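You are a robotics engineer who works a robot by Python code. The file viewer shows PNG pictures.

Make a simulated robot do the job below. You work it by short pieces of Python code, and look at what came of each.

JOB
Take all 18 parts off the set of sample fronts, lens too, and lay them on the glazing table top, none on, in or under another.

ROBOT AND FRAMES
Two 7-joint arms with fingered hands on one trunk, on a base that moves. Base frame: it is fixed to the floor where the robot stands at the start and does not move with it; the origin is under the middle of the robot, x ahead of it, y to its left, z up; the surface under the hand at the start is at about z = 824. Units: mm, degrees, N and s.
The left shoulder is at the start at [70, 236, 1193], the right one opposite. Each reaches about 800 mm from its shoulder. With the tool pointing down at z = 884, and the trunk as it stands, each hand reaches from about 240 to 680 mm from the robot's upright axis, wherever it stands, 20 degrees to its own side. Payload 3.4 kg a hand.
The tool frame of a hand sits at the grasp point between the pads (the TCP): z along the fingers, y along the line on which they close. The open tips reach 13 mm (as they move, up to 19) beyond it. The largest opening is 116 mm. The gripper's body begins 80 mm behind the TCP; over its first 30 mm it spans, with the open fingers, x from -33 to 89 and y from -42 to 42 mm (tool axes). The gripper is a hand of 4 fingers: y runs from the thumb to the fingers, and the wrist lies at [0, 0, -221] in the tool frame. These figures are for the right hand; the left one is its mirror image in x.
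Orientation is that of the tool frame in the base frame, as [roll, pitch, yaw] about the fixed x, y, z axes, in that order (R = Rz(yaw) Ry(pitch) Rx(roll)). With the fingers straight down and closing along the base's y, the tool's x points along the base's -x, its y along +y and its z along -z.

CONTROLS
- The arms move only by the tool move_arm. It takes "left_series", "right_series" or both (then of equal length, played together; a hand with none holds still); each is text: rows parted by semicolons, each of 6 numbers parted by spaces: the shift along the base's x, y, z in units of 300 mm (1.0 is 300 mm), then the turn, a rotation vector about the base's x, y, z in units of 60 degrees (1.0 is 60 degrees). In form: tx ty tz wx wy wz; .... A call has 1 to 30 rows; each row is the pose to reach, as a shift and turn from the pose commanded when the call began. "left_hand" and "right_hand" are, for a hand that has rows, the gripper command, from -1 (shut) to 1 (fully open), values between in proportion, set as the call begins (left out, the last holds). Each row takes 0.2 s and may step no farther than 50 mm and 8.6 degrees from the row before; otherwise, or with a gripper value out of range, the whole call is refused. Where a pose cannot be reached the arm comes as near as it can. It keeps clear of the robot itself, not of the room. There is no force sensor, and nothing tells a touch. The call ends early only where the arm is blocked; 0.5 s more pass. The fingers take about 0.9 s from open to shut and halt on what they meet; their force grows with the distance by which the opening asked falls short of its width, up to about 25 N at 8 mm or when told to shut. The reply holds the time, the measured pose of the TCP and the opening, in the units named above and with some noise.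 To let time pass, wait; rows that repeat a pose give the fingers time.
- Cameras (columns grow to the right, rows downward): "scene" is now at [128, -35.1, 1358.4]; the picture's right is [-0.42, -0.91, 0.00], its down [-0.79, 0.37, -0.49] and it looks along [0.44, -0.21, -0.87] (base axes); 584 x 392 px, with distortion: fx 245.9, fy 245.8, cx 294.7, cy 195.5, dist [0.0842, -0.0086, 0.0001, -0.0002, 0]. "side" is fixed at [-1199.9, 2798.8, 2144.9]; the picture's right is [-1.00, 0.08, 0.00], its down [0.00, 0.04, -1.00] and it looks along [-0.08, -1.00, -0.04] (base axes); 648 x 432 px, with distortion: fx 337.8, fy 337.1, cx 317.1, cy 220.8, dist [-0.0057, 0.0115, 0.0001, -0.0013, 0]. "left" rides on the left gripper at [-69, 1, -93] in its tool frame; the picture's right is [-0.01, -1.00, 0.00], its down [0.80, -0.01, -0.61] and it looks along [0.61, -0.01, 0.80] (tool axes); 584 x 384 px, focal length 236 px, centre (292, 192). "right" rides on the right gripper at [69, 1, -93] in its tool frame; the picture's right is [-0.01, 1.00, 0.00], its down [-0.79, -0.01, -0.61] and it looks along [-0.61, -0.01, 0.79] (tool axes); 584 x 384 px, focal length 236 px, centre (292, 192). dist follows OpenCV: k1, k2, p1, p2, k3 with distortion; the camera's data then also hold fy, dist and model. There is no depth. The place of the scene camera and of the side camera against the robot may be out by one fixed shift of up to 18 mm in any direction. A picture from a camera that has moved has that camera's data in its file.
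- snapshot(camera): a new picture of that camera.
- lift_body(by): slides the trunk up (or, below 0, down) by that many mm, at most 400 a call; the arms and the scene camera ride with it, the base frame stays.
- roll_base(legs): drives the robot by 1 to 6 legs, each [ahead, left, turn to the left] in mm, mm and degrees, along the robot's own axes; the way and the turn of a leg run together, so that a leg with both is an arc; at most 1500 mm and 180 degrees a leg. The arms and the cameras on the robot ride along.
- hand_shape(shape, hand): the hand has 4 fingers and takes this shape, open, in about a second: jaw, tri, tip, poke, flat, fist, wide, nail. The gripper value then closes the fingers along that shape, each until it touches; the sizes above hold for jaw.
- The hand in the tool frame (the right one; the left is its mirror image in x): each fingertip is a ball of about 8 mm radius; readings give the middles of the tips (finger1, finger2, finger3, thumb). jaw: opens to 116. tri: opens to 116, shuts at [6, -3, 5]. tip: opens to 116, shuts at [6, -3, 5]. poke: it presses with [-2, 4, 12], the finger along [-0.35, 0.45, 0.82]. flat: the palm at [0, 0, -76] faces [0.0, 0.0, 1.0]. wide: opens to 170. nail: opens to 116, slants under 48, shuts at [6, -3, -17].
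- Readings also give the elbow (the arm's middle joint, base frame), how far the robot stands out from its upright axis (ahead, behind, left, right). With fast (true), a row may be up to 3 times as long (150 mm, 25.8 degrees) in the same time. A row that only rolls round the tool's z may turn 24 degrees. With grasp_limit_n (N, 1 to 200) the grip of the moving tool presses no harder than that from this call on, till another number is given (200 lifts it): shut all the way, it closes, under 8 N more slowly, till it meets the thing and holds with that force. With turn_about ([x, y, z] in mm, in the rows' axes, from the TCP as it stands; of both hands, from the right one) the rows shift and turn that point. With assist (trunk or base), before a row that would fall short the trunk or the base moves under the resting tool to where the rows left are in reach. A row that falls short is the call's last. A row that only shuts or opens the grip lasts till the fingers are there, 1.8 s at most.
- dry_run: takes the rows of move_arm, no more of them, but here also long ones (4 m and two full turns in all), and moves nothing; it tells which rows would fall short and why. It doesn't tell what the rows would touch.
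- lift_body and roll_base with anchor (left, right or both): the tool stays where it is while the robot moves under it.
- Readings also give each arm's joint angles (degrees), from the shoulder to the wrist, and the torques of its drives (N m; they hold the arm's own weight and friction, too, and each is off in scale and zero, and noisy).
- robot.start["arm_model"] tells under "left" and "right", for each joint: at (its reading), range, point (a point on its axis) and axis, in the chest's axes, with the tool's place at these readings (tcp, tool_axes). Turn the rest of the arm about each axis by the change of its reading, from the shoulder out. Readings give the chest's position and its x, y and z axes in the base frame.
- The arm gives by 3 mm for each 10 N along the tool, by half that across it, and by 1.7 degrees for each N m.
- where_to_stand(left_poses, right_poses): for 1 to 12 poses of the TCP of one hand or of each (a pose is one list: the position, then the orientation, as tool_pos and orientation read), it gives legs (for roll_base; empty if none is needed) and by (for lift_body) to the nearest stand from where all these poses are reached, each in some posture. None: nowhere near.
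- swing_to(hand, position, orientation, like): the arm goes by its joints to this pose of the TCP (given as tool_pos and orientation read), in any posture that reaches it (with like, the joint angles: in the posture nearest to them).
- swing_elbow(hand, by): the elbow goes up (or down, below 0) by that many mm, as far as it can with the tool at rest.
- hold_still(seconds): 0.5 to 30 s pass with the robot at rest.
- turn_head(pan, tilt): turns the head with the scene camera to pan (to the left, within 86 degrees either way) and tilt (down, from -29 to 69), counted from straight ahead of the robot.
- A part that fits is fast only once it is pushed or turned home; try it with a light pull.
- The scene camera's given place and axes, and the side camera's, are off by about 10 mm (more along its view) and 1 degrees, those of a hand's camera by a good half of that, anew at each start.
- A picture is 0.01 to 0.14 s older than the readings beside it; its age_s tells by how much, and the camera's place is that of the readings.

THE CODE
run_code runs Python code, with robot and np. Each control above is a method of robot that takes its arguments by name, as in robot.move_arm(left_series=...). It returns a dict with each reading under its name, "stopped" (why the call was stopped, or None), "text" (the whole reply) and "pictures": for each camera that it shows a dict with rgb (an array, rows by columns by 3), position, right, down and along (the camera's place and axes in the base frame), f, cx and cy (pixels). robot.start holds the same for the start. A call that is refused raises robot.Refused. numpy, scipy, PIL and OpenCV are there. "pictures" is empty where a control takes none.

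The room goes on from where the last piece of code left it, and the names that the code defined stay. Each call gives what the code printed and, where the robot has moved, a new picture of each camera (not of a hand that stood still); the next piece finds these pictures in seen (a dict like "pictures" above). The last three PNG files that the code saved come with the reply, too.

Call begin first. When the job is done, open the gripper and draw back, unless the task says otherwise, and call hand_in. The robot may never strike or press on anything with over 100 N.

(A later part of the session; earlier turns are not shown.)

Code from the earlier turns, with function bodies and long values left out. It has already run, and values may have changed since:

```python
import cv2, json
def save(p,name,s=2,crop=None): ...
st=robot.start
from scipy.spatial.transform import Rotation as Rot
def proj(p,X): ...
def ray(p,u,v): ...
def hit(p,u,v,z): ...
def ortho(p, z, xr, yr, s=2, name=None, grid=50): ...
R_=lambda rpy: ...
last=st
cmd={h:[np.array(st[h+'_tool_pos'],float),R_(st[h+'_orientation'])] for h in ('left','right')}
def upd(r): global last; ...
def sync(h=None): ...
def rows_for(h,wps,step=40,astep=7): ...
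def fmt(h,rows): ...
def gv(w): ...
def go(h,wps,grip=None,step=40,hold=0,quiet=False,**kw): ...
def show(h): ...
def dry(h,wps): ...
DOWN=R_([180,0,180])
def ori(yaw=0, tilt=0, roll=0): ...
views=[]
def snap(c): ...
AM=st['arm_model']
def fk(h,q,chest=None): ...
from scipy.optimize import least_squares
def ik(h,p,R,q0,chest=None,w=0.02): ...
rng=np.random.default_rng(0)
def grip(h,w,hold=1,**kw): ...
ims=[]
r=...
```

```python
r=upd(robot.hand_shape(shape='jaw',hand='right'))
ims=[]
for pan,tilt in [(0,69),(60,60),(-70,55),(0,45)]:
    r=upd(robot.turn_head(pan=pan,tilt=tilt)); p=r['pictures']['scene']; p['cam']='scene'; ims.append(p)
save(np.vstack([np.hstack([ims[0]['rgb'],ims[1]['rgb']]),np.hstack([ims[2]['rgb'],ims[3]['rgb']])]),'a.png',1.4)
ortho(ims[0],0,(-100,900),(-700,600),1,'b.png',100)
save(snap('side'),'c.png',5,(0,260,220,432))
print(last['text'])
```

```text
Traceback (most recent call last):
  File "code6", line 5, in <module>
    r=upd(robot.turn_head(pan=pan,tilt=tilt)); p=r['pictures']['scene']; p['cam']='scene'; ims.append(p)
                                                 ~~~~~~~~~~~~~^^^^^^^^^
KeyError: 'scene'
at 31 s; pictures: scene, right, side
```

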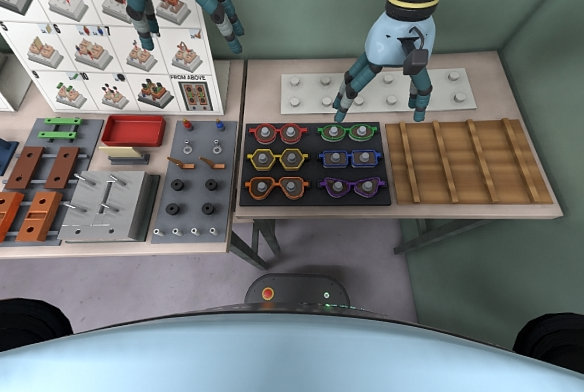

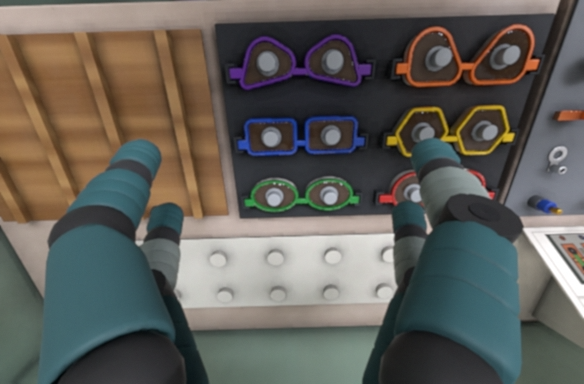

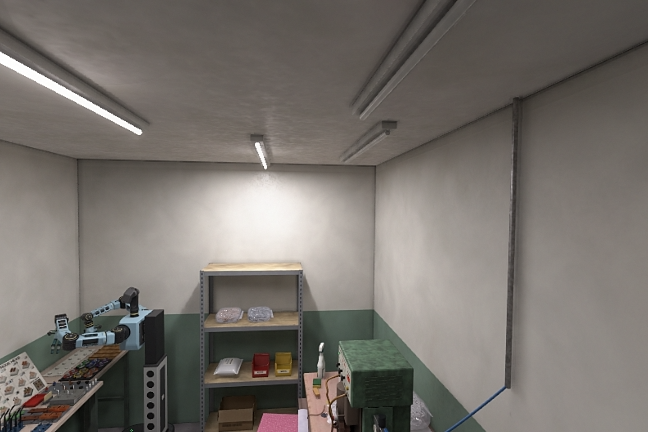

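```python
ims=[snap('scene')]
for pan,tilt in [(70,55),(-70,55),(0,60)]:
    r=upd(robot.turn_head(pan=pan,tilt=tilt)); ims.append(snap('scene'))
save(np.vstack([np.hstack([ims[0]['rgb'],ims[1]['rgb']]),np.hstack([ims[2]['rgb'],ims[3]['rgb']])]),'a.png',1.2)
ortho(ims[0],0,(-100,900),(-700,600),0.8,'b.png',100)
save(snap('side'),'c.png',4,(0,260,220,432))
sc0=ims
```

```text
at 38 s; pictures: scene, side, a.png, b.png, c.png
```

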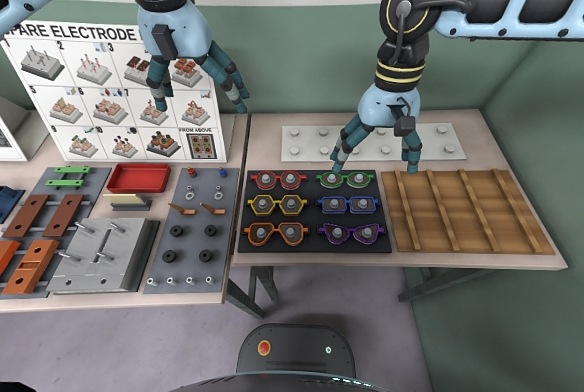

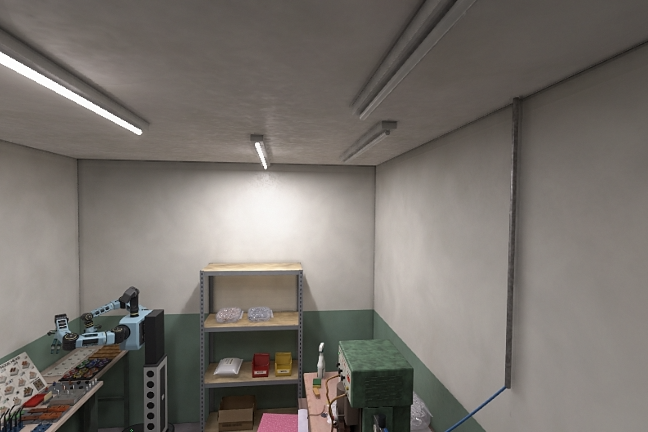

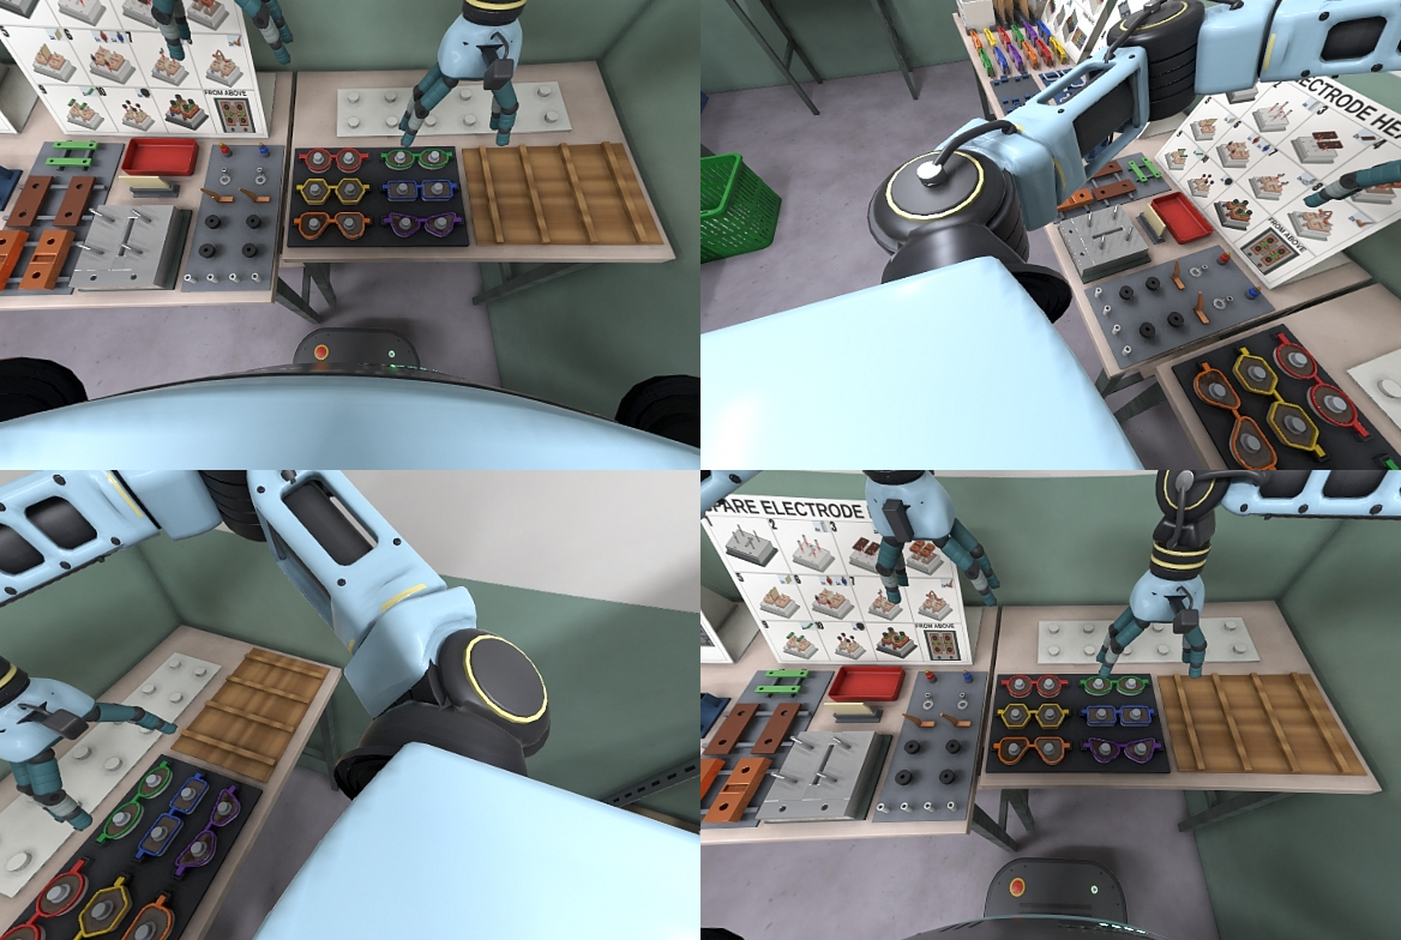

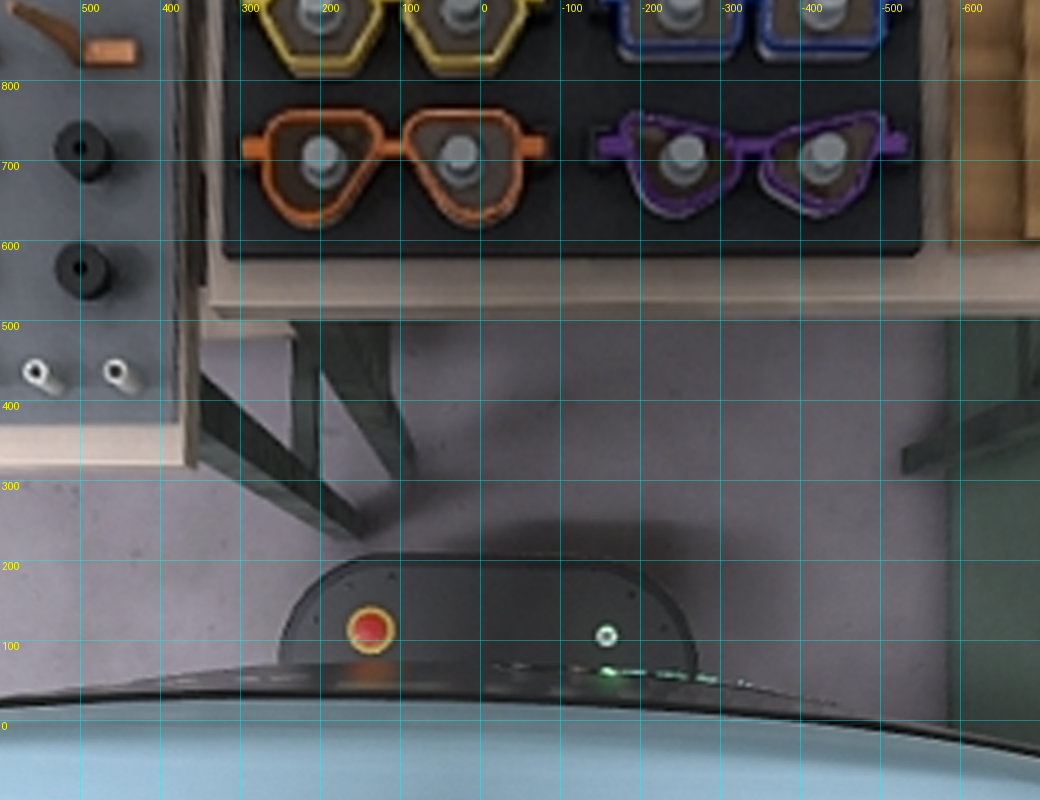

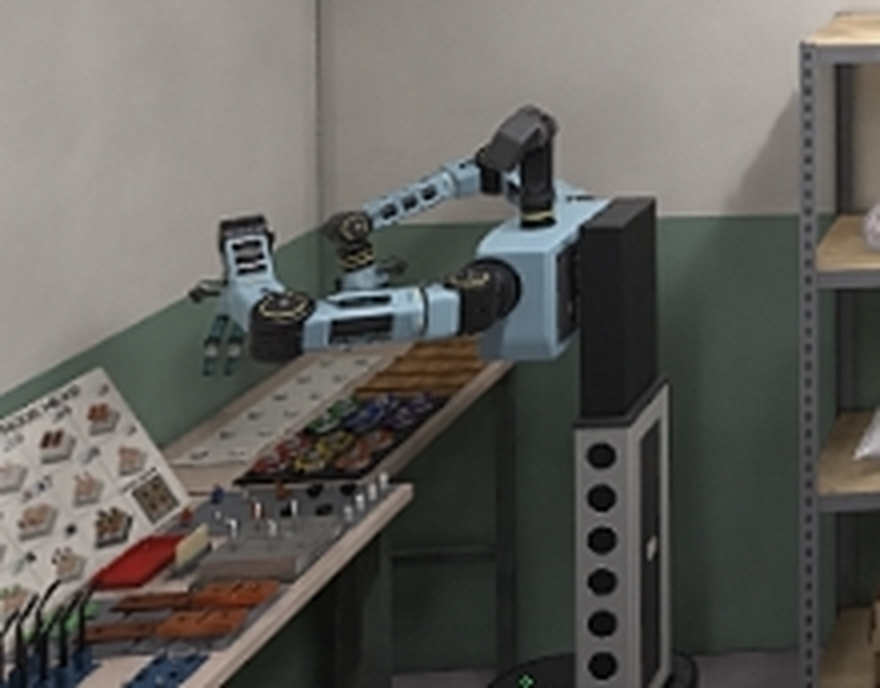

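```python
for h in ('left','right'):
    P=np.array(AM[h]['point']); print(h,np.linalg.norm(P[3]-P[1]),np.linalg.norm(P[5]-P[3]))
ch=(np.array(last['chest position'])+[0,0,100],np.array(last['chest axes']).T)
q0=np.array(last['right_joint angles'])
for like in ([70,35,-80,100,75,-85,-25],[78,35,-95,102,-103,80,159]):
  for yaw in (0,60):
    q1,e=ik('right',np.array([440,-180,1020]),ori(yaw,10),np.array(like,float),ch); print('target',q1.round(),e)
    for t in np.linspace(0,1,7):
        p,R,pts=fk('right',q0+(q1-q0)*t,ch); print('  ',p.round(),'elbow',pts[3].round(),'wrist',pts[5].round())
```

```text
left 275.01247244443294 304.8759419829646
right 275.0411969142077 304.8887010041533
target [ 71.  54. -80. 120.  69. -86. -25.] 0.005515613273511577
   [ 436. -137. 1110.] elbow [ 297. -366. 1382.] wrist [ 490. -136. 1325.]
   [ 501. -177. 1169.] elbow [ 220. -430. 1421.] wrist [ 481. -284. 1362.]
   [ 574. -266. 1257.] elbow [ 141. -479. 1403.] wrist [ 432. -403. 1358.]
   [ 606. -390. 1274.] elbow [  98. -506. 1341.] wrist [ 395. -450. 1304.]
   [ 607. -414. 1174.] elbow [ 110. -508. 1270.] wrist [ 397. -409. 1245.]
   [ 563. -288. 1061.] elbow [ 170. -485. 1228.] wrist [ 414. -303. 1225.]
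   [ 440. -180. 1020.] elbow [ 246. -442. 1240.] wrist [ 402. -180. 1238.]
target [ 76.  55. -85. 120.  70. -84. -84.] 0.01157657617952166
   [ 436. -137. 1110.] elbow [ 297. -366. 1382.] wrist [ 490. -136. 1325.]
   [ 500. -180. 1170.] elbow [ 218. -430. 1423.] wrist [ 480. -286. 1363.]
   [ 571. -270. 1257.] elbow [ 138. -479. 1404.] wrist [ 431. -407. 1359.]
   [ 604. -391. 1273.] elbow [  96. -506. 1342.] wrist [ 393. -452. 1304.]
   [ 607. -407. 1173.] elbow [ 110. -508. 1271.] wrist [ 398. -408. 1245.]
   [ 563. -279. 1063.] elbow [ 172. -485. 1233.] wrist [ 415. -300. 1226.]
   [ 440. -180. 1020.] elbow [ 248. -443. 1251.] wrist [ 402. -180. 1238.]
target [  83.   55.  -93.  120. -107.   81.  157.] 0.005166220096049709
   [ 436. -137. 1110.] elbow [ 297. -366. 1382.] wrist [ 490. -136. 1325.]
   [ 463. -327. 1148.] elbow [ 215. -430. 1425.] wrist [ 479. -290. 1365.]
   [ 420. -449. 1142.] elbow [ 133. -480. 1406.] wrist [ 427. -413. 1360.]
   [ 387. -464. 1081.] elbow [  92. -506. 1341.] wrist [ 390. -456. 1302.]
   [ 400. -385. 1022.] elbow [ 112. -507. 1272.] wrist [ 398. -407. 1243.]
   [ 427. -267. 1008.] elbow [ 178. -484. 1241.] wrist [ 416. -295. 1227.]
   [ 440. -180. 1020.] elbow [ 251. -443. 1270.] wrist [ 402. -180. 1238.]
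target [  87.   55.  -97.  120. -106.   79.   97.] 0.012739268037361114
   [ 436. -137. 1110.] elbow [ 297. -366. 1382.] wrist [ 490. -136. 1325.]
   [ 463. -329. 1148.] elbow [ 214. -431. 1426.] wrist [ 479. -292. 1366.]
   [ 419. -451. 1142.] elbow [ 131. -480. 1407.] wrist [ 425. -417. 1361.]
   [ 388. -462. 1079.] elbow [  91. -507. 1340.] wrist [ 389. -458. 1301.]
   [ 403. -378. 1022.] elbow [ 113. -507. 1272.] wrist [ 399. -405. 1242.]
   [ 429. -261. 1008.] elbow [ 181. -484. 1245.] wrist [ 417. -292. 1227.]
   [ 440. -180. 1020.] elbow [ 253. -443. 1280.] wrist [ 402. -180. 1238.]
at 38 s; pictures: none, as the robot has not moved
```

```python
r=upd(robot.lift_body(by=100))
r=upd(robot.roll_base(legs=[[-60,0,0],[0,150,0]])); sync(); print(r['robot x, y, heading'],r['right_tool_pos'],r['left_tool_pos'],r['chest position'])
def rpy(R): return [float(v) for v in R.as_euler('xyz',degrees=True)]
def swing(h,p,R,like):
    r=upd(robot.swing_to(hand=h,position=[float(v) for v in p],orientation=rpy(R),like=[float(v) for v in like])); sync()
    print(h,r[h+'_tool_pos'],r[h+'_orientation'],r[h+'_joint angles'],r[h+'_elbow']); return r
try:
    r=swing('right',[420,-10,1040],ori(0,10),[71,45,-80,110,72,-86,-25])
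except robot.Refused as e: print(e)
```

```text
[-63.0, 152.6, 0.1] [377.4, 15.8, 1109.6] [445.3, 314.4, 1184.7] [-58.0, 152.6, 1294.0]
right [421.0, -9.1, 1038.7] [180.0, 9.8, -180.0] [73.6, 46.1, -76.8, 109.9, 71.1, -90.2, -28.4] [210.2, -263.4, 1240.5]
at 47 s; pictures: scene, right, left, side
```

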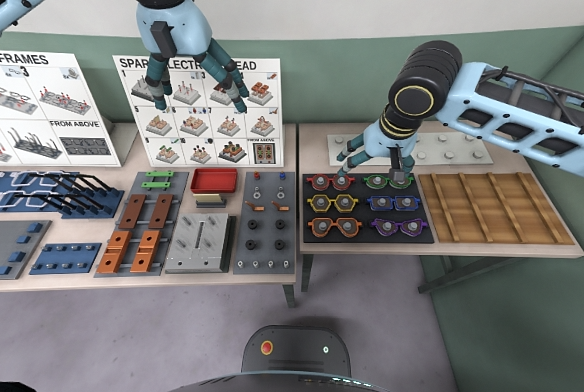

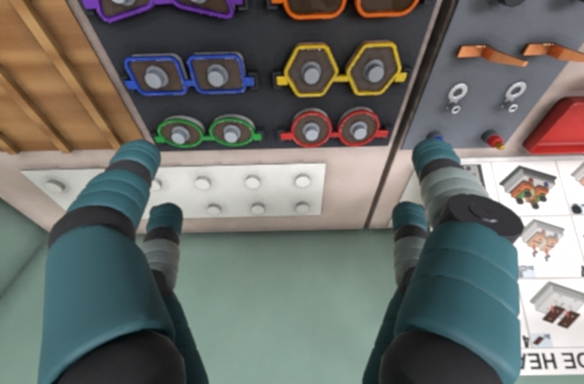

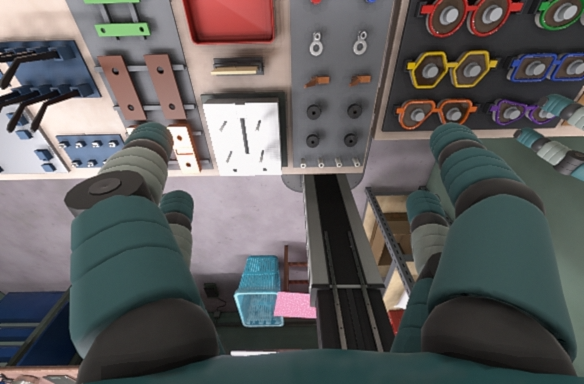

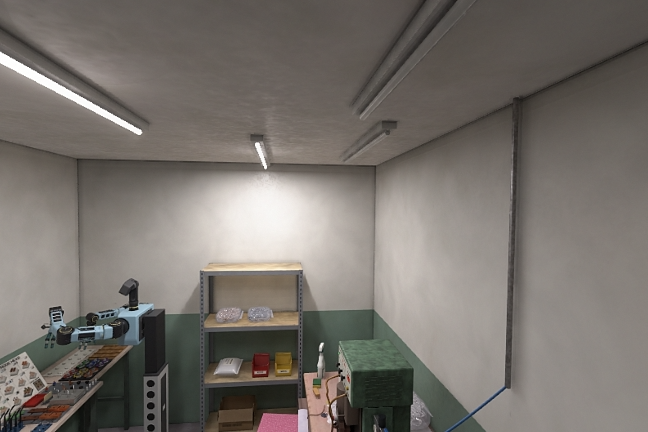

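```python
q0=np.array(last['left_joint angles'])
q1,e=ik('left',np.array([400,320,1120]),ori(180,10),np.array([85,40,-76,100,80,-98,-30.])); print(q1.round(),e)
ok=True
for t in np.linspace(0,1,9):
    p,R,pts=fk('left',q0+(q1-q0)*t); print('  ',p.round(),'elbow',pts[3].round(),'wrist',pts[5].round())
    if p[0]>620 and p[2]<1250: ok=False
if ok:
    r=swing('left',[400,320,1120],ori(180,10),q1)
    r=upd(robot.roll_base(legs=[[0,-152,0],[55,0,0]])); sync(); print(r['text'])
```

```text
[ 84.  49. -74. 114.  82. -97. -27.] 0.003543348916774338
   [ 441.  312. 1185.] elbow [ 245.  524. 1311.] wrist [ 441.  311. 1407.]
   [ 420.  194. 1211.] elbow [ 241.  531. 1306.] wrist [ 433.  312. 1397.]
   [ 408.  115. 1292.] elbow [ 237.  538. 1301.] wrist [ 424.  313. 1388.]
   [ 435.   94. 1382.] elbow [ 233.  544. 1297.] wrist [ 415.  315. 1380.]
   [ 499.  122. 1426.] elbow [ 228.  551. 1292.] wrist [ 405.  316. 1371.]
   [ 562.  174. 1392.] elbow [ 223.  557. 1288.] wrist [ 395.  317. 1362.]
   [ 577.  226. 1294.] elbow [ 218.  563. 1283.] wrist [ 384.  318. 1354.]
   [ 517.  272. 1184.] elbow [ 213.  569. 1280.] wrist [ 373.  319. 1346.]
   [ 400.  320. 1120.] elbow [ 207.  575. 1276.] wrist [ 362.  320. 1338.]
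left [401.0, 319.8, 1121.1] [-180.0, -10.2, -0.3] [83.0, 49.6, -73.4, 115.2, 81.2, -97.6, -27.0] [205.7, 575.7, 1276.1]
time_s: 55.3
left_tool_pos: [453.3, 168.6, 1120.4]
left_orientation: [-180.0, -10.0, 0.4]
left_grip_width: 116.1
left_shape: tip
left_fingertips: [[-19.3, 66.1, 4.8], [19.0, 65.5, 5.0], [18.7, -66.1, 4.4], [-19.3, -65.5, 5.1]]
left_joint angles: [83.0, 49.6, -73.4, 115.0, 81.4, -97.8, -26.6]
left_joint torques: [8.49, -0.23, 6.45, -0.26, -0.26, -0.04, 0.04]
left_elbow: [259.8, 424.4, 1273.2]
right_tool_pos: [474.3, -161.5, 1040.3]
right_orientation: [180.0, 9.8, -179.9]
right_grip_width: 114.1
right_shape: jaw
right_fingertips: [[19.4, 65.5, 3.4], [-18.8, 66.6, 4.6], [-18.7, -66.0, 5.0], [19.0, -65.8, 3.9]]
right_joint angles: [73.7, 46.2, -76.9, 109.8, 71.1, -90.1, -28.5]
right_joint torques: [10.16, -0.11, 5.51, 1.19, 0.02, 0.15, 0.1]
right_elbow: [267.3, -416.0, 1240.3]
trunk travel left (down, up): [-798.0, 142.0]
robot x, y, heading: [-7.5, -2.8, 0.2]
stands out: [510.0, 263.0, 495.0, 482.0]
chest position: [-5.2, -1.9, 1291.2]
chest axes: [[1.0, 0.0028, -0.0017], [-0.0028, 1.0, -0.0002], [0.0017, 0.0002, 1.0]]
head pan, tilt: [0.0, 60.0]
at 55 s; pictures: scene, right, left, side
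```

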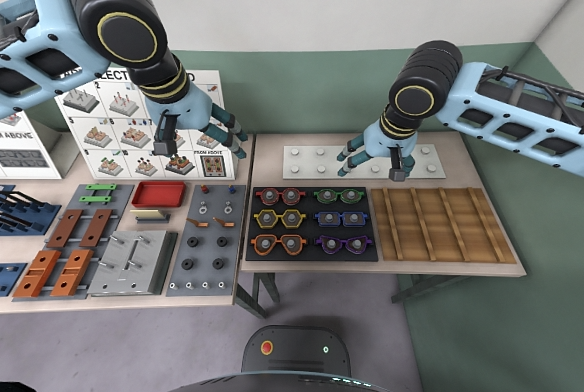

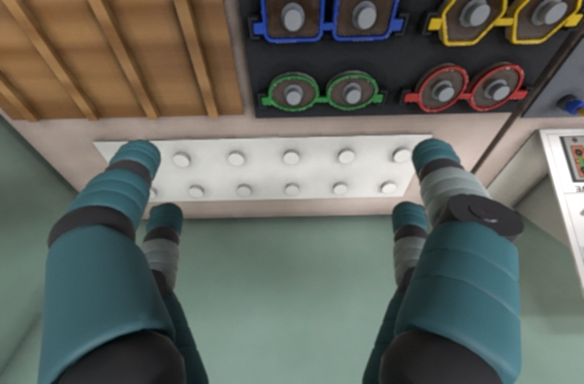

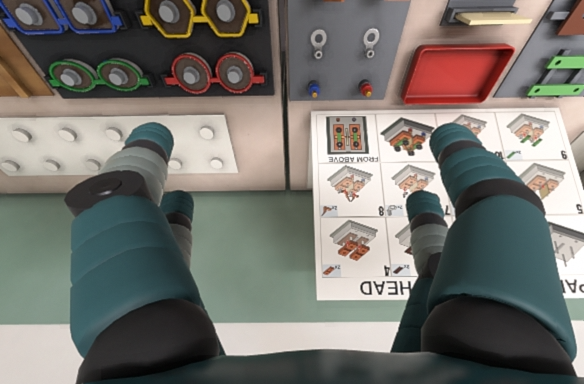

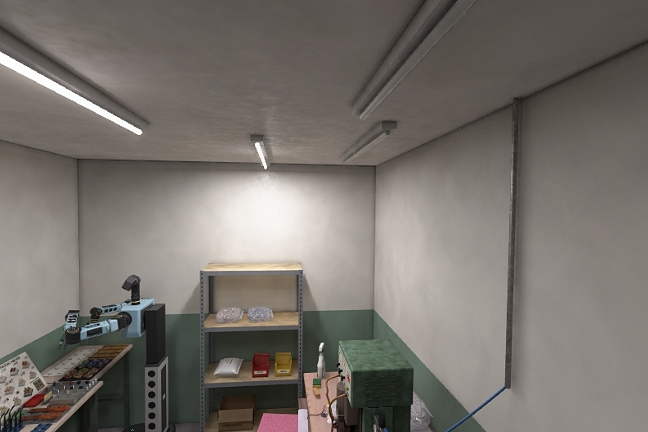

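```python
go('left',[([400,300,1100],ori(180,10))])
views=[]
def look(h,p,R,keep=True,**kw):
    r=go(h,[(p,R)],hold=2,quiet=True,**kw); v=snap(h)
    print(len(views),h,r[h+'_tool_pos'],'q',np.round(r[h+'_joint angles']),'elb',r[h+'_elbow'],'out',r['stands out'])
    if keep: views.append(v)
    return v
look('right',[430,-130,960],ori(0,-10))
look('right',[430,30,960],ori(0,-10))
look('right',[370,-50,920],ori(0,10))
look('right',[450,-30,930],ori(50,0))
look('right',[530,-130,930],ori(0,-5))
look('right',[520,0,950],ori(0,5))
def sheet(vs,name,cols=2,s=1.2):
    a=[v['rgb'] if isinstance(v,dict) else v for v in vs]
    while len(a)%cols: a.append(a[0]*0)
    save(np.vstack([np.hstack(a[i:i+cols]) for i in range(0,len(a),cols)]),name,s)
sheet(views,'a.png')
```

```text
left pos [402.0, 302.1, 1099.6] err [ 2.   2.1 -0.4] ori [180.0, -9.9, -0.1] w 116.1 t 57.0
0 right [429.1, -129.9, 959.6] q [ 67.  36. -80.  95.  79. -93. -31.] elb [283.2, -373.7, 1202.5] out [530.0, 263.0, 570.0, 440.0]
1 right [429.8, 32.6, 957.8] q [ 68.   6. -82.  74.  77. -93. -23.] elb [321.1, -238.9, 1193.4] out [528.0, 263.0, 570.0, 300.0]
2 right [367.7, -47.8, 918.8] q [ 63.  30. -94. 115.  51. -84.  -2.] elb [285.4, -348.8, 1179.0] out [439.0, 263.0, 570.0, 404.0]
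3 right [451.1, -29.6, 928.6] q [ 72.  19. -92.  87.  73. -81. -71.] elb [320.7, -299.1, 1209.4] out [532.0, 263.0, 571.0, 358.0]
4 right [530.0, -130.0, 930.6] q [ 72.  23. -86.  66.  79. -84. -46.] elb [314.1, -318.2, 1211.7] out [610.0, 263.0, 570.0, 383.0]
5 right [519.4, -1.4, 950.7] q [ 74.   9. -89.  69.  72. -81. -29.] elb [328.9, -251.4, 1212.7] out [563.0, 263.0, 570.0, 312.0]
at 67 s; pictures: scene, right, left, side, a.png
```

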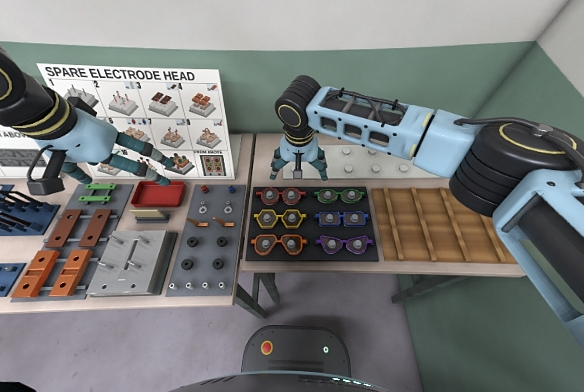

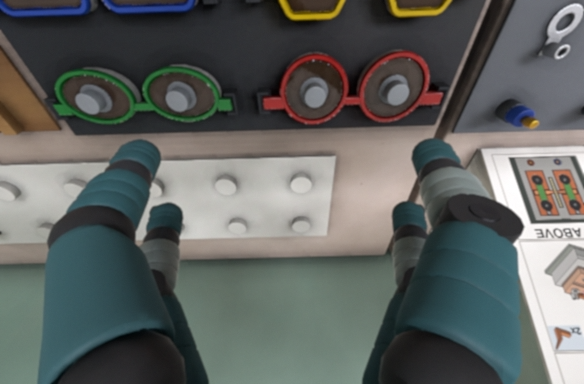

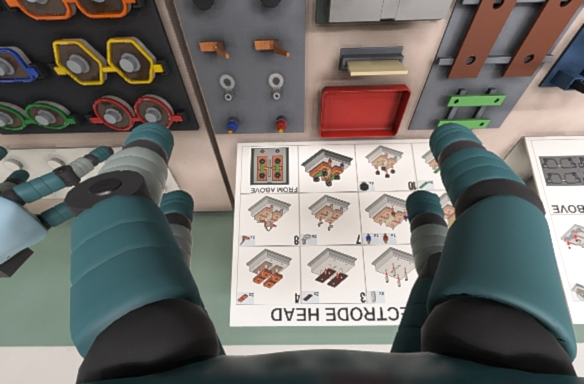

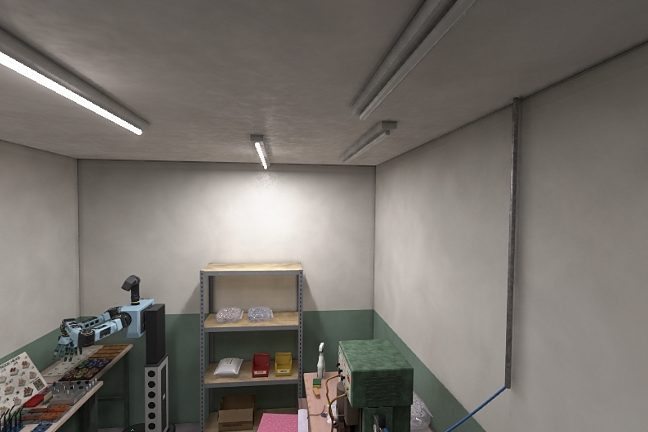

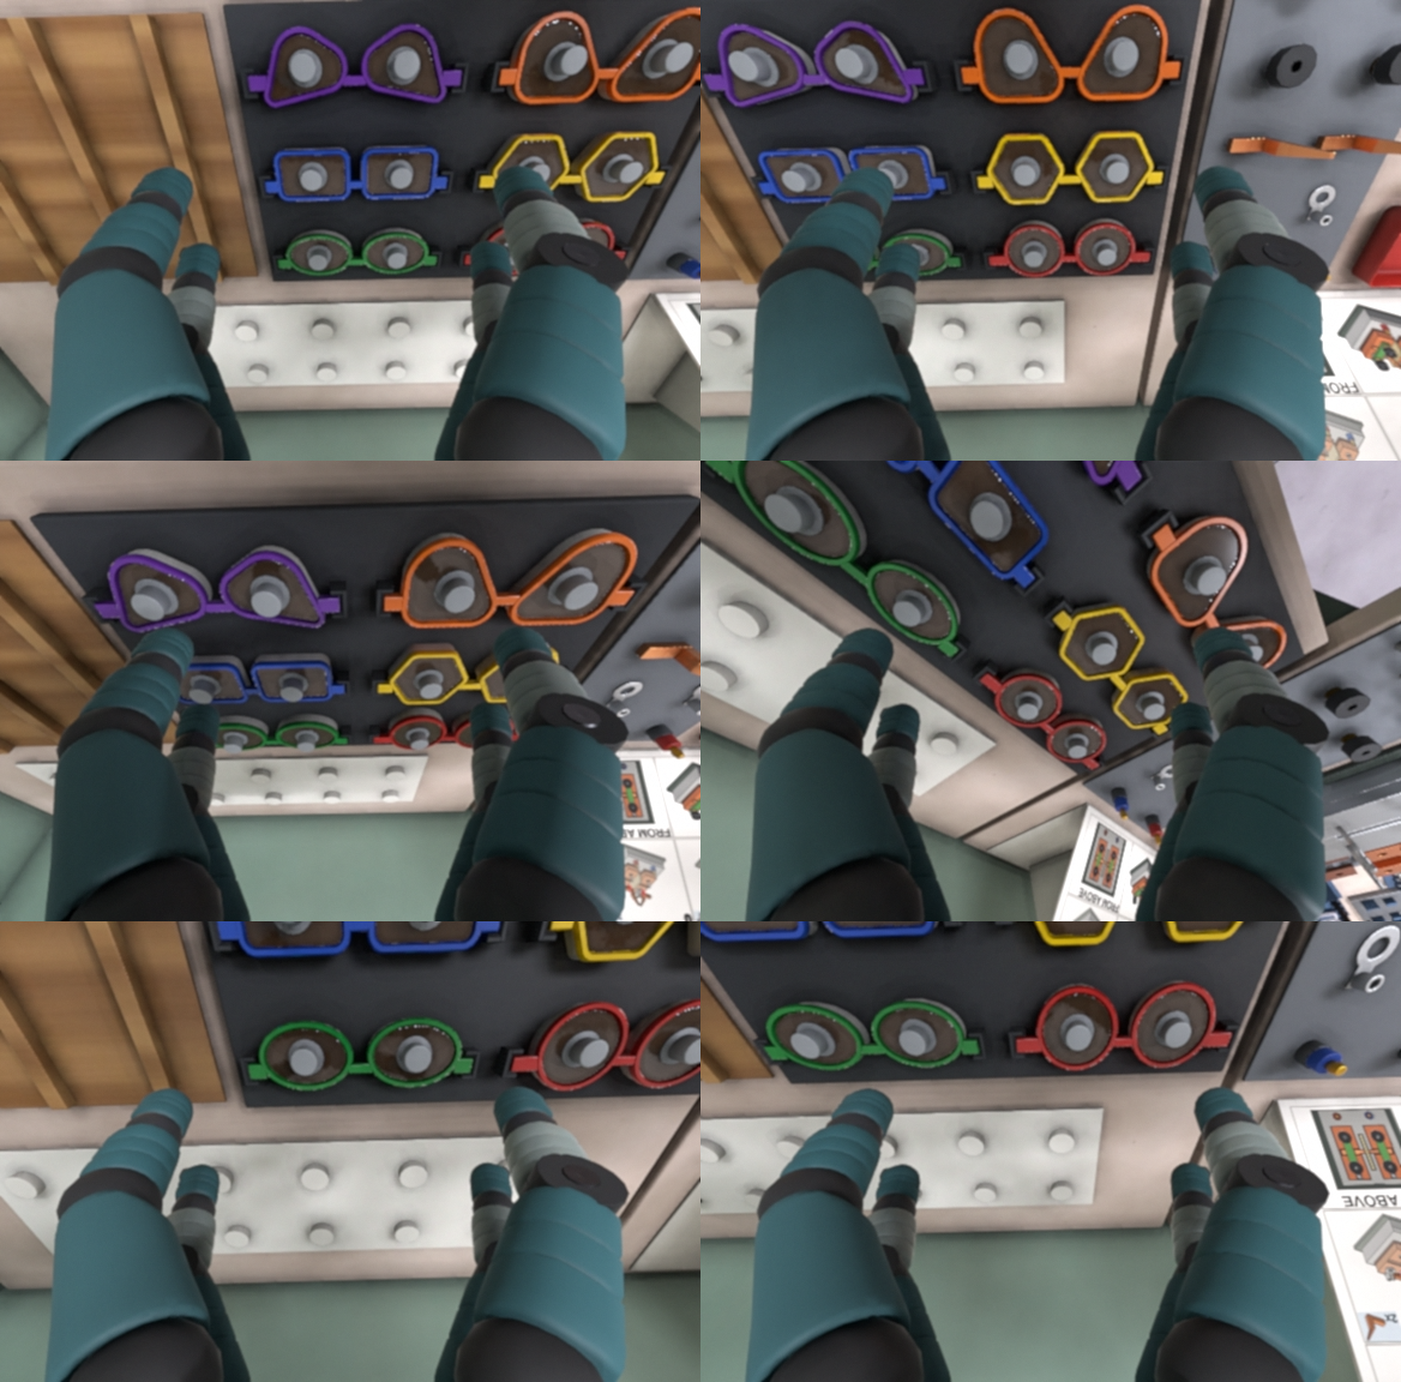

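```python
def gam(a,g=0.65): return (255*(a/255.)**g).astype(np.uint8)
save(gam(views[2]['rgb']),'a.png',3,(60,40,560,200))
save(gam(views[4]['rgb']),'b.png',3.5,(180,50,584,190))
save(gam(views[3]['rgb']),'c.png',3,(100,0,540,280))
```

```text
at 67 s; pictures: a.png, b.png, c.png
```

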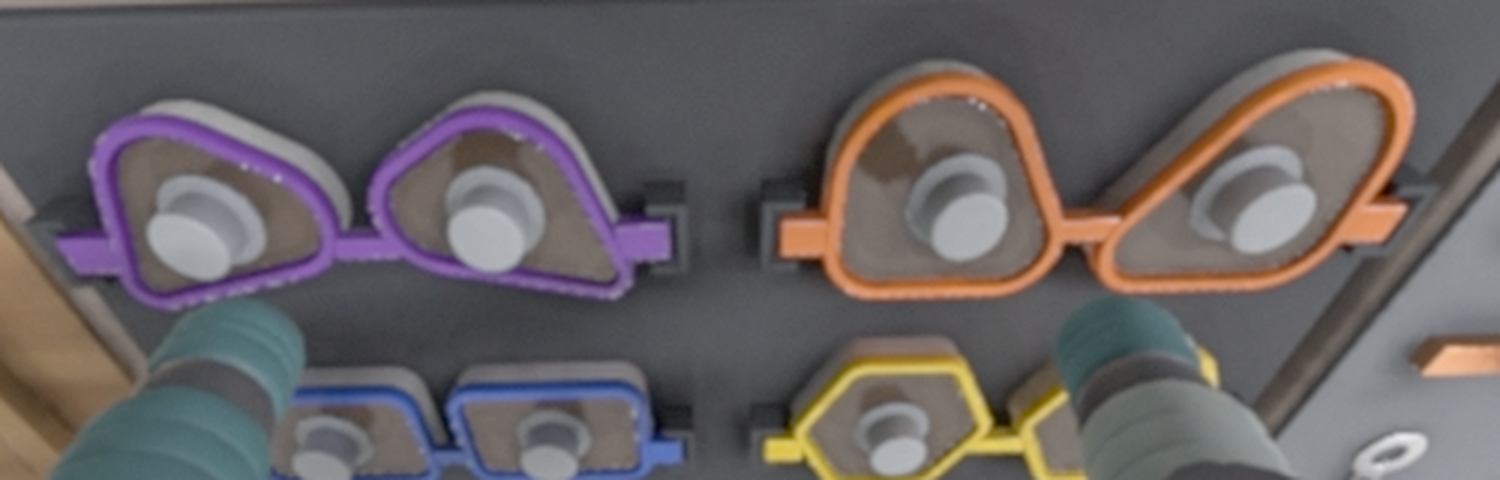

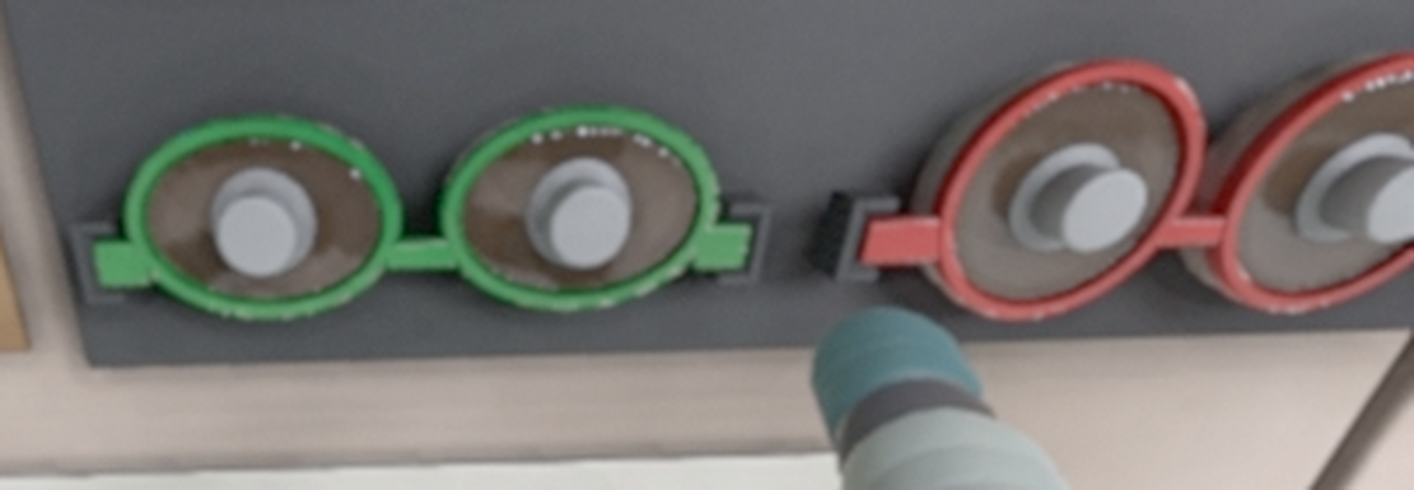

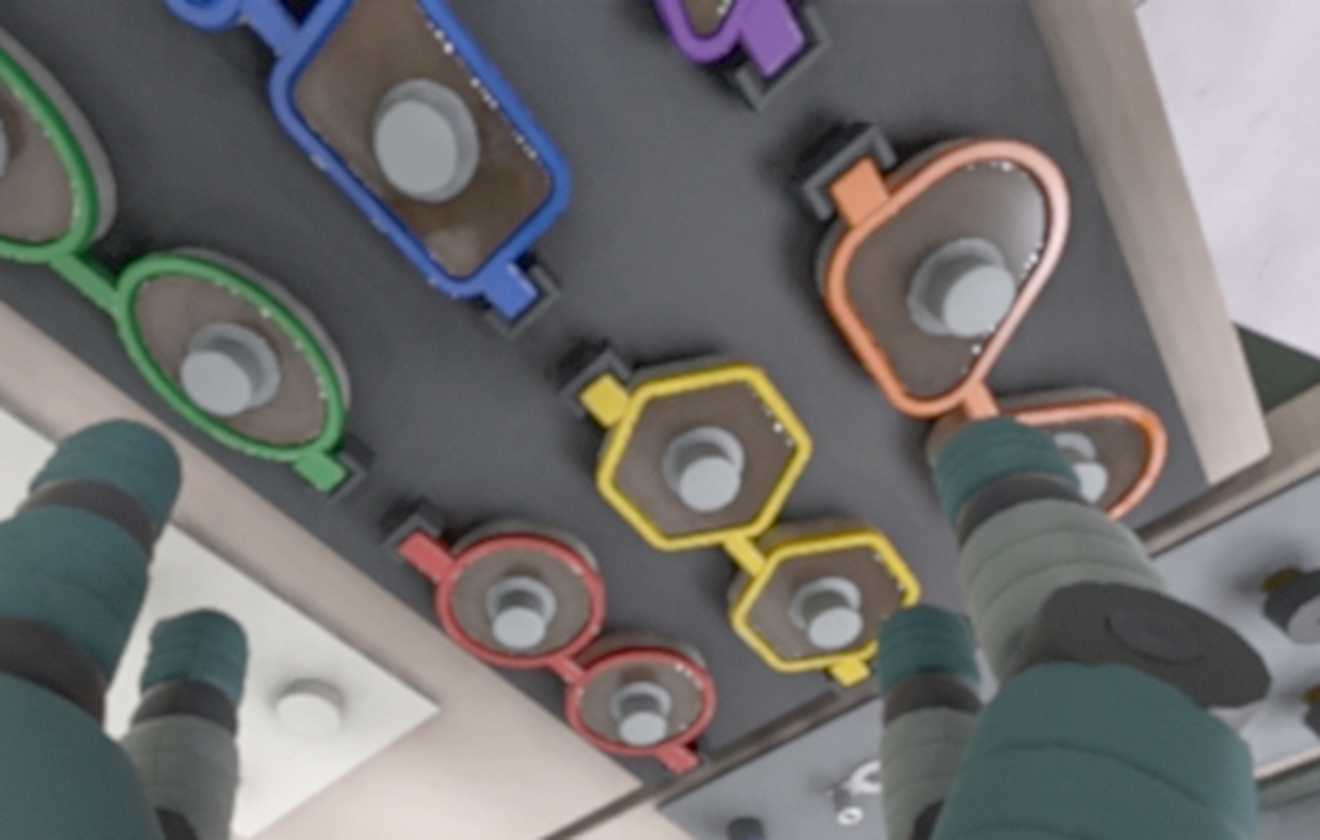

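```python
lab={0:{'pR':(303,66),'pL':(404,63),'oR':(571,61),'oL':(678,56),'bR':(312,180),'bL':(399,177),'yL':(627,172),'gR':(318,259),'gL':(396,256),'f3':(246,330),'f2':(323,328),'f1':(399,327),'k3':(258,373),'k2':(327,371),'k1':(396,370)},
1:{'pR':(745,65),'pL':(851,62),'oR':(1020,61),'oL':(1124,58),'bR':(795,179),'yR':(1024,175),'yL':(1113,173),'rR':(1032,255),'rL':(1105,253),'f1':(954,328),'f0':(1030,327),'k1':(963,372),'k0':(1032,370)},
2:{'pR':(148,603),'pL':(267,602),'oR':(460,599),'oL':(577,595),'bL':(292,692),'yR':(431,690),'gL':(304,742),'rR':(421,740)},
3:{'gR':(783,513),'gL':(908,614),'bL':(988,521),'oR':(1210,581),'yR':(1104,654),'yL':(1153,712),'rR':(1029,712),'rL':(1078,750),'f2':(742,620),'f0':(944,743)},
4:{'gR':(304,1062),'gL':(417,1059),'rR':(594,1054),'f2':(315,1177),'f1':(413,1175),'k3':(237,1235),'k2':(321,1234),'k1':(406,1232),'f5':(22,1185)},
5:{'gR':(804,1045),'gL':(912,1042),'rR':(1077,1038),'rL':(1175,1035),'f1':(971,1143),'f0':(1062,1141),'k1':(985,1192),'k0':(1064,1190)}}
obs=[]
for i,d in lab.items():
    for k,(u,v) in d.items():
        obs.append((i,k,np.array([(u+.5)/1.2-.5-584*(i%2),(v+.5)/1.2-.5-384*(i//2)])))
CAL={'right':np.zeros(7),'left':np.zeros(7),'scene':np.zeros(7)}
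def cal(p,c=None,cam=None):
    if c is None: c=CAL[cam or p['cam']]
    A=np.array([p['right'],p['down'],p['along']]).T
    U,_,Vt=np.linalg.svd(A); A=U@Vt
    B=A@Rot.from_rotvec(np.radians(c[3:6])).as_matrix()
    q=dict(p); q['position']=p['position']+A@c[:3]; q['right'],q['down'],q['along']=B.T
    q['f']=p['f']*(1+c[6]/100)
    if 'fy' in p: q['fy']=p['fy']*(1+c[6]/100)
    return q
def ba(obs,views,init,cam='right',fixed={}):
    names=sorted({o[1] for o in obs if o[1] not in fixed}); vi=sorted({o[0] for o in obs})
    x0=np.r_[CAL[cam],np.zeros(6*len(vi)),np.concatenate([init[n] for n in names]) if names else []]
    def f(x):
        c=x[:7]; dv=x[7:7+6*len(vi)].reshape(-1,6); P=dict(zip(names,x[7+6*len(vi):].reshape(-1,3))); P.update(fixed)
        V={i:cal(views[i],c+np.r_[dv[j],0]) for j,i in enumerate(vi)}
        e=np.concatenate([proj(V[i],P[k])-uv for i,k,uv in obs])/0.5
        return np.r_[e,c[:3]/5,c[3:6]/0.8,c[6]/0.3,(dv/np.array([.4,.4,.4,.1,.1,.1])).ravel()]
    s=least_squares(f,x0,loss='soft_l1')
    e=s.fun[:2*len(obs)].reshape(-1,2)*0.5
    return s.x[:7],dict(zip(names,s.x[7+6*len(vi):].reshape(-1,3))),e
init={}
for i,k,uv in obs: init.setdefault(k,hit(views[i],*uv,850 if k[1] in 'LR' else 830))
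c,PT,e=ba(obs,views,init); print(c.round(2),np.sqrt((e**2).mean()))
for k,v in PT.items(): print(k,v.round(1))
for o,ee in zip(obs,e):
    if np.linalg.norm(ee)>1.3: print(o,ee)
```

```text
[-0.9  -4.13 -0.08 -0.21  0.96 -0.09  0.15] 0.5960622808075668
bL [438.  -89.7 852.2]
bR [ 439.3 -156.7  853.2]
f0 [617.4  11.6 825.8]
f1 [615.3 -73.2 830.6]
f2 [ 616.5 -158.2  830.9]
f3 [ 735.5 -298.1  721. ]
f5 [ 718.  -583.5  712.4]
gL [511.2 -87.6 851.4]
gR [ 512.4 -156.1  853.1]
k0 [652.7  14.1 856.3]
k1 [685.9 -71.7 831.9]
k2 [ 683.5 -156.1  835.1]
k3 [ 678.  -235.8  840.6]
oL [359.7  79.1 852.8]
oR [362.2  13.6 851.4]
pL [363.7 -93.  851.2]
pR [ 365.2 -159.6  850.5]
rL [507.4  81.4 850.3]
rR [507.9  18.2 853.5]
yL [433.9  79.8 854.1]
yR [435.4  13.4 853.3]
(0, 'pR', array([252.41666667,  54.91666667])) [-1.81855113 -0.1554194 ]
(0, 'bL', array([332.41666667, 147.41666667])) [ 1.34678889 -0.01551883]
(0, 'gL', array([329.91666667, 213.25      ])) [-0.04809224  1.55531263]
(1, 'rR', array([275.91666667, 212.41666667])) [0.63511467 1.56817794]
(1, 'f0', array([274.25      , 272.41666667])) [ 0.34397541 -1.33782265]
(2, 'oR', array([383.25      , 115.08333333])) [-2.05997278 -0.36378179]
(2, 'gL', array([253.25, 234.25])) [1.6177097  1.02658571]
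(2, 'rR', array([350.75      , 232.58333333])) [-1.88720225  1.88907167]
at 67 s; pictures: none, as the robot has not moved
```

```python
from scipy import ndimage as ndi
def patch(p,c,half=20,s=5):
    return ortho(p,c[2],(c[0]-half,c[0]+half),(c[1]-half,c[1]+half),s)
def discfit(p,c,rads=(7.5,),search=4,s=5,half=20,sign=1):
    im=patch(p,c,half,s).astype(np.float32).mean(2); im=cv2.GaussianBlur(im,(0,0),1.5)
    best=None; n=im.shape[0]; c0=half*s
    th=np.linspace(0,2*np.pi,48,endpoint=False); d=np.arange(-search*s,search*s+1)
    DU,DV=np.meshgrid(d,d)
    for r in rads:
        g=[]
        for t in th:
            a=ndi.map_coordinates(im,[c0+DV+(r-.8)*s*np.sin(t),c0+DU+(r-.8)*s*np.cos(t)],order=1)
            b=ndi.map_coordinates(im,[c0+DV+(r+.8)*s*np.sin(t),c0+DU+(r+.8)*s*np.cos(t)],order=1)
            g.append(np.tanh(sign*(a-b)/15))
        sc=np.mean(g,0); j=np.unravel_index(sc.argmax(),sc.shape)
        if best is None or sc[j]>best[0]: best=(sc[j],np.array([c[0]-DV[j]/s,c[1]-DU[j]/s,c[2]]),r)
    return best
CAL['right']=c
for it in range(2):
    obs2=[];tiles=[]
    for i,k,uv in obs:
        v=cal(views[i]); kn=k[1] in 'LR'
        c0=hit(v,*uv,852 if kn else 832)
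        sc,cc,rr=discfit(v,c0,(7,7.5,8) if kn else (10,11,12),3)
        if sc>0.35: obs2.append((i,k,proj(v,cc)))
        if it==1:
            t=patch(v,cc,20,3).copy(); cv2.circle(t,(60,60),int(rr*3),(255,0,0),1); cv2.putText(t,f'{i}{k} {rr} {sc:.1f}',(0,10),0,.4,(255,255,0)); tiles.append(t)
    cnt={}
    for o in obs2: cnt[o[1]]=cnt.get(o[1],0)+1
    obs2=[o for o in obs2 if cnt[o[1]]>1]
    c,PT,e=ba(obs2,views,init); CAL['right']=c; print(c.round(2),np.sqrt((e**2).mean()))
for k,v in PT.items(): print(k,v.round(1))
sheet(tiles,'a.png',10,1)
```

```text
[-1.1  -3.19  1.34 -0.12  1.04 -0.12  0.03] 0.2921851543747188
[-1.11 -3.02  1.23 -0.11  1.04 -0.12  0.05] 0.2895471706446499
bL [438.2 -89.5 855.6]
bR [ 440.6 -157.2  854. ]
f0 [614.1  11.5 832.9]
f1 [616.3 -73.1 832.8]
f2 [ 619.  -157.8  832. ]
gL [512.6 -86.8 852.4]
gR [ 514.5 -155.9  852.6]
k0 [679.8  13.3 837.1]
k1 [687.8 -71.2 833. ]
k2 [ 694.8 -156.2  828.7]
k3 [ 686.8 -238.   836.1]
oL [360.2  79.  854.8]
oR [362.1  12.9 854.8]
pL [365.1 -92.5 854.3]
pR [ 367.  -158.5  854. ]
rL [507.4  81.3 854.2]
rR [509.3  18.9 853.5]
yL [433.6  81.6 855.2]
yR [435.6  13.3 855.3]
Traceback (most recent call last):
  File "code14", line 34, in <module>
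    sheet(tiles,'a.png',10,1)
    ~~~~~^^^^^^^^^^^^^^^^^^^^
  File "code11", line 18, in sheet
    save(np.vstack([np.hstack(a[i:i+cols]) for i in range(0,len(a),cols)]),name,s)
                    ~~~~~~~~~^^^^^^^^^^^^^
ValueError: all the input array dimensions except for the concatenation axis must match exactly, but along dimension 0, the array at index 0 has size 120 and the array at index 2 has size 121
at 67 s; pictures: none, as the robot has not moved
```

```python
_ortho=ortho
def patch(p,c,half=20,s=5):
    n=int(2*half*s); a=half-np.arange(n)/s
    Y,X=np.meshgrid(c[1]+a,c[0]+a)
    uv=np.nan_to_num(proj(p,np.stack([X,Y,np.full_like(X,c[2])],-1)),nan=-100).astype(np.float32)
    return cv2.remap(p['rgb'],uv[...,0],uv[...,1],cv2.INTER_CUBIC)
look('right',[560,-130,960],ori(0,5))
look('right',[560,-290,960],ori(-20,5))
look('right',[520,-300,990],ori(-50,5))
look('right',[470,-150,940],ori(-50,0))
look('right',[450,-60,930],ori(0,-10))
v=cal(views[-1]); im=cv2.resize(v['rgb'],None,fx=2,fy=2,interpolation=cv2.INTER_CUBIC)
for t in last['right_fingertips']:
    X=v['tp']+R_(v['to']).apply(t); u=proj(v,X); rr=8*v['f']/((X-v['position'])@v['along'])
    cv2.circle(im,(int(u[0]*2+.5),int(u[1]*2+.5)),int(rr*2),(255,0,0),1)
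save(im,'b.png',1)
sheet(views[6:10],'a.png')
```

```text
6 right [559.7, -128.2, 961.0] q [ 75.  26. -86.  73.  74. -80. -42.] elb [314.8, -334.5, 1225.3] out [604.0, 263.0, 571.0, 397.0]
7 right [561.5, -290.2, 962.7] q [ 73.  47. -83.  77.  77. -77. -39.] elb [263.4, -418.4, 1230.2] out [618.0, 263.0, 569.0, 481.0]
8 right [519.7, -299.7, 989.5] q [ 72.  56. -81.  91.  77. -81.  -5.] elb [235.2, -449.9, 1246.2] out [602.0, 263.0, 569.0, 514.0]
9 right [470.1, -150.4, 940.9] q [ 70.  39. -86.  95.  73. -82.  17.] elb [279.4, -390.3, 1211.2] out [553.0, 263.0, 569.0, 451.0]
10 right [450.8, -60.7, 932.2] q [ 70.  21. -88.  80.  81. -87. -30.] elb [312.4, -307.4, 1202.6] out [550.0, 263.0, 570.0, 369.0]
at 77 s; pictures: scene, right, side, b.png, a.png
```

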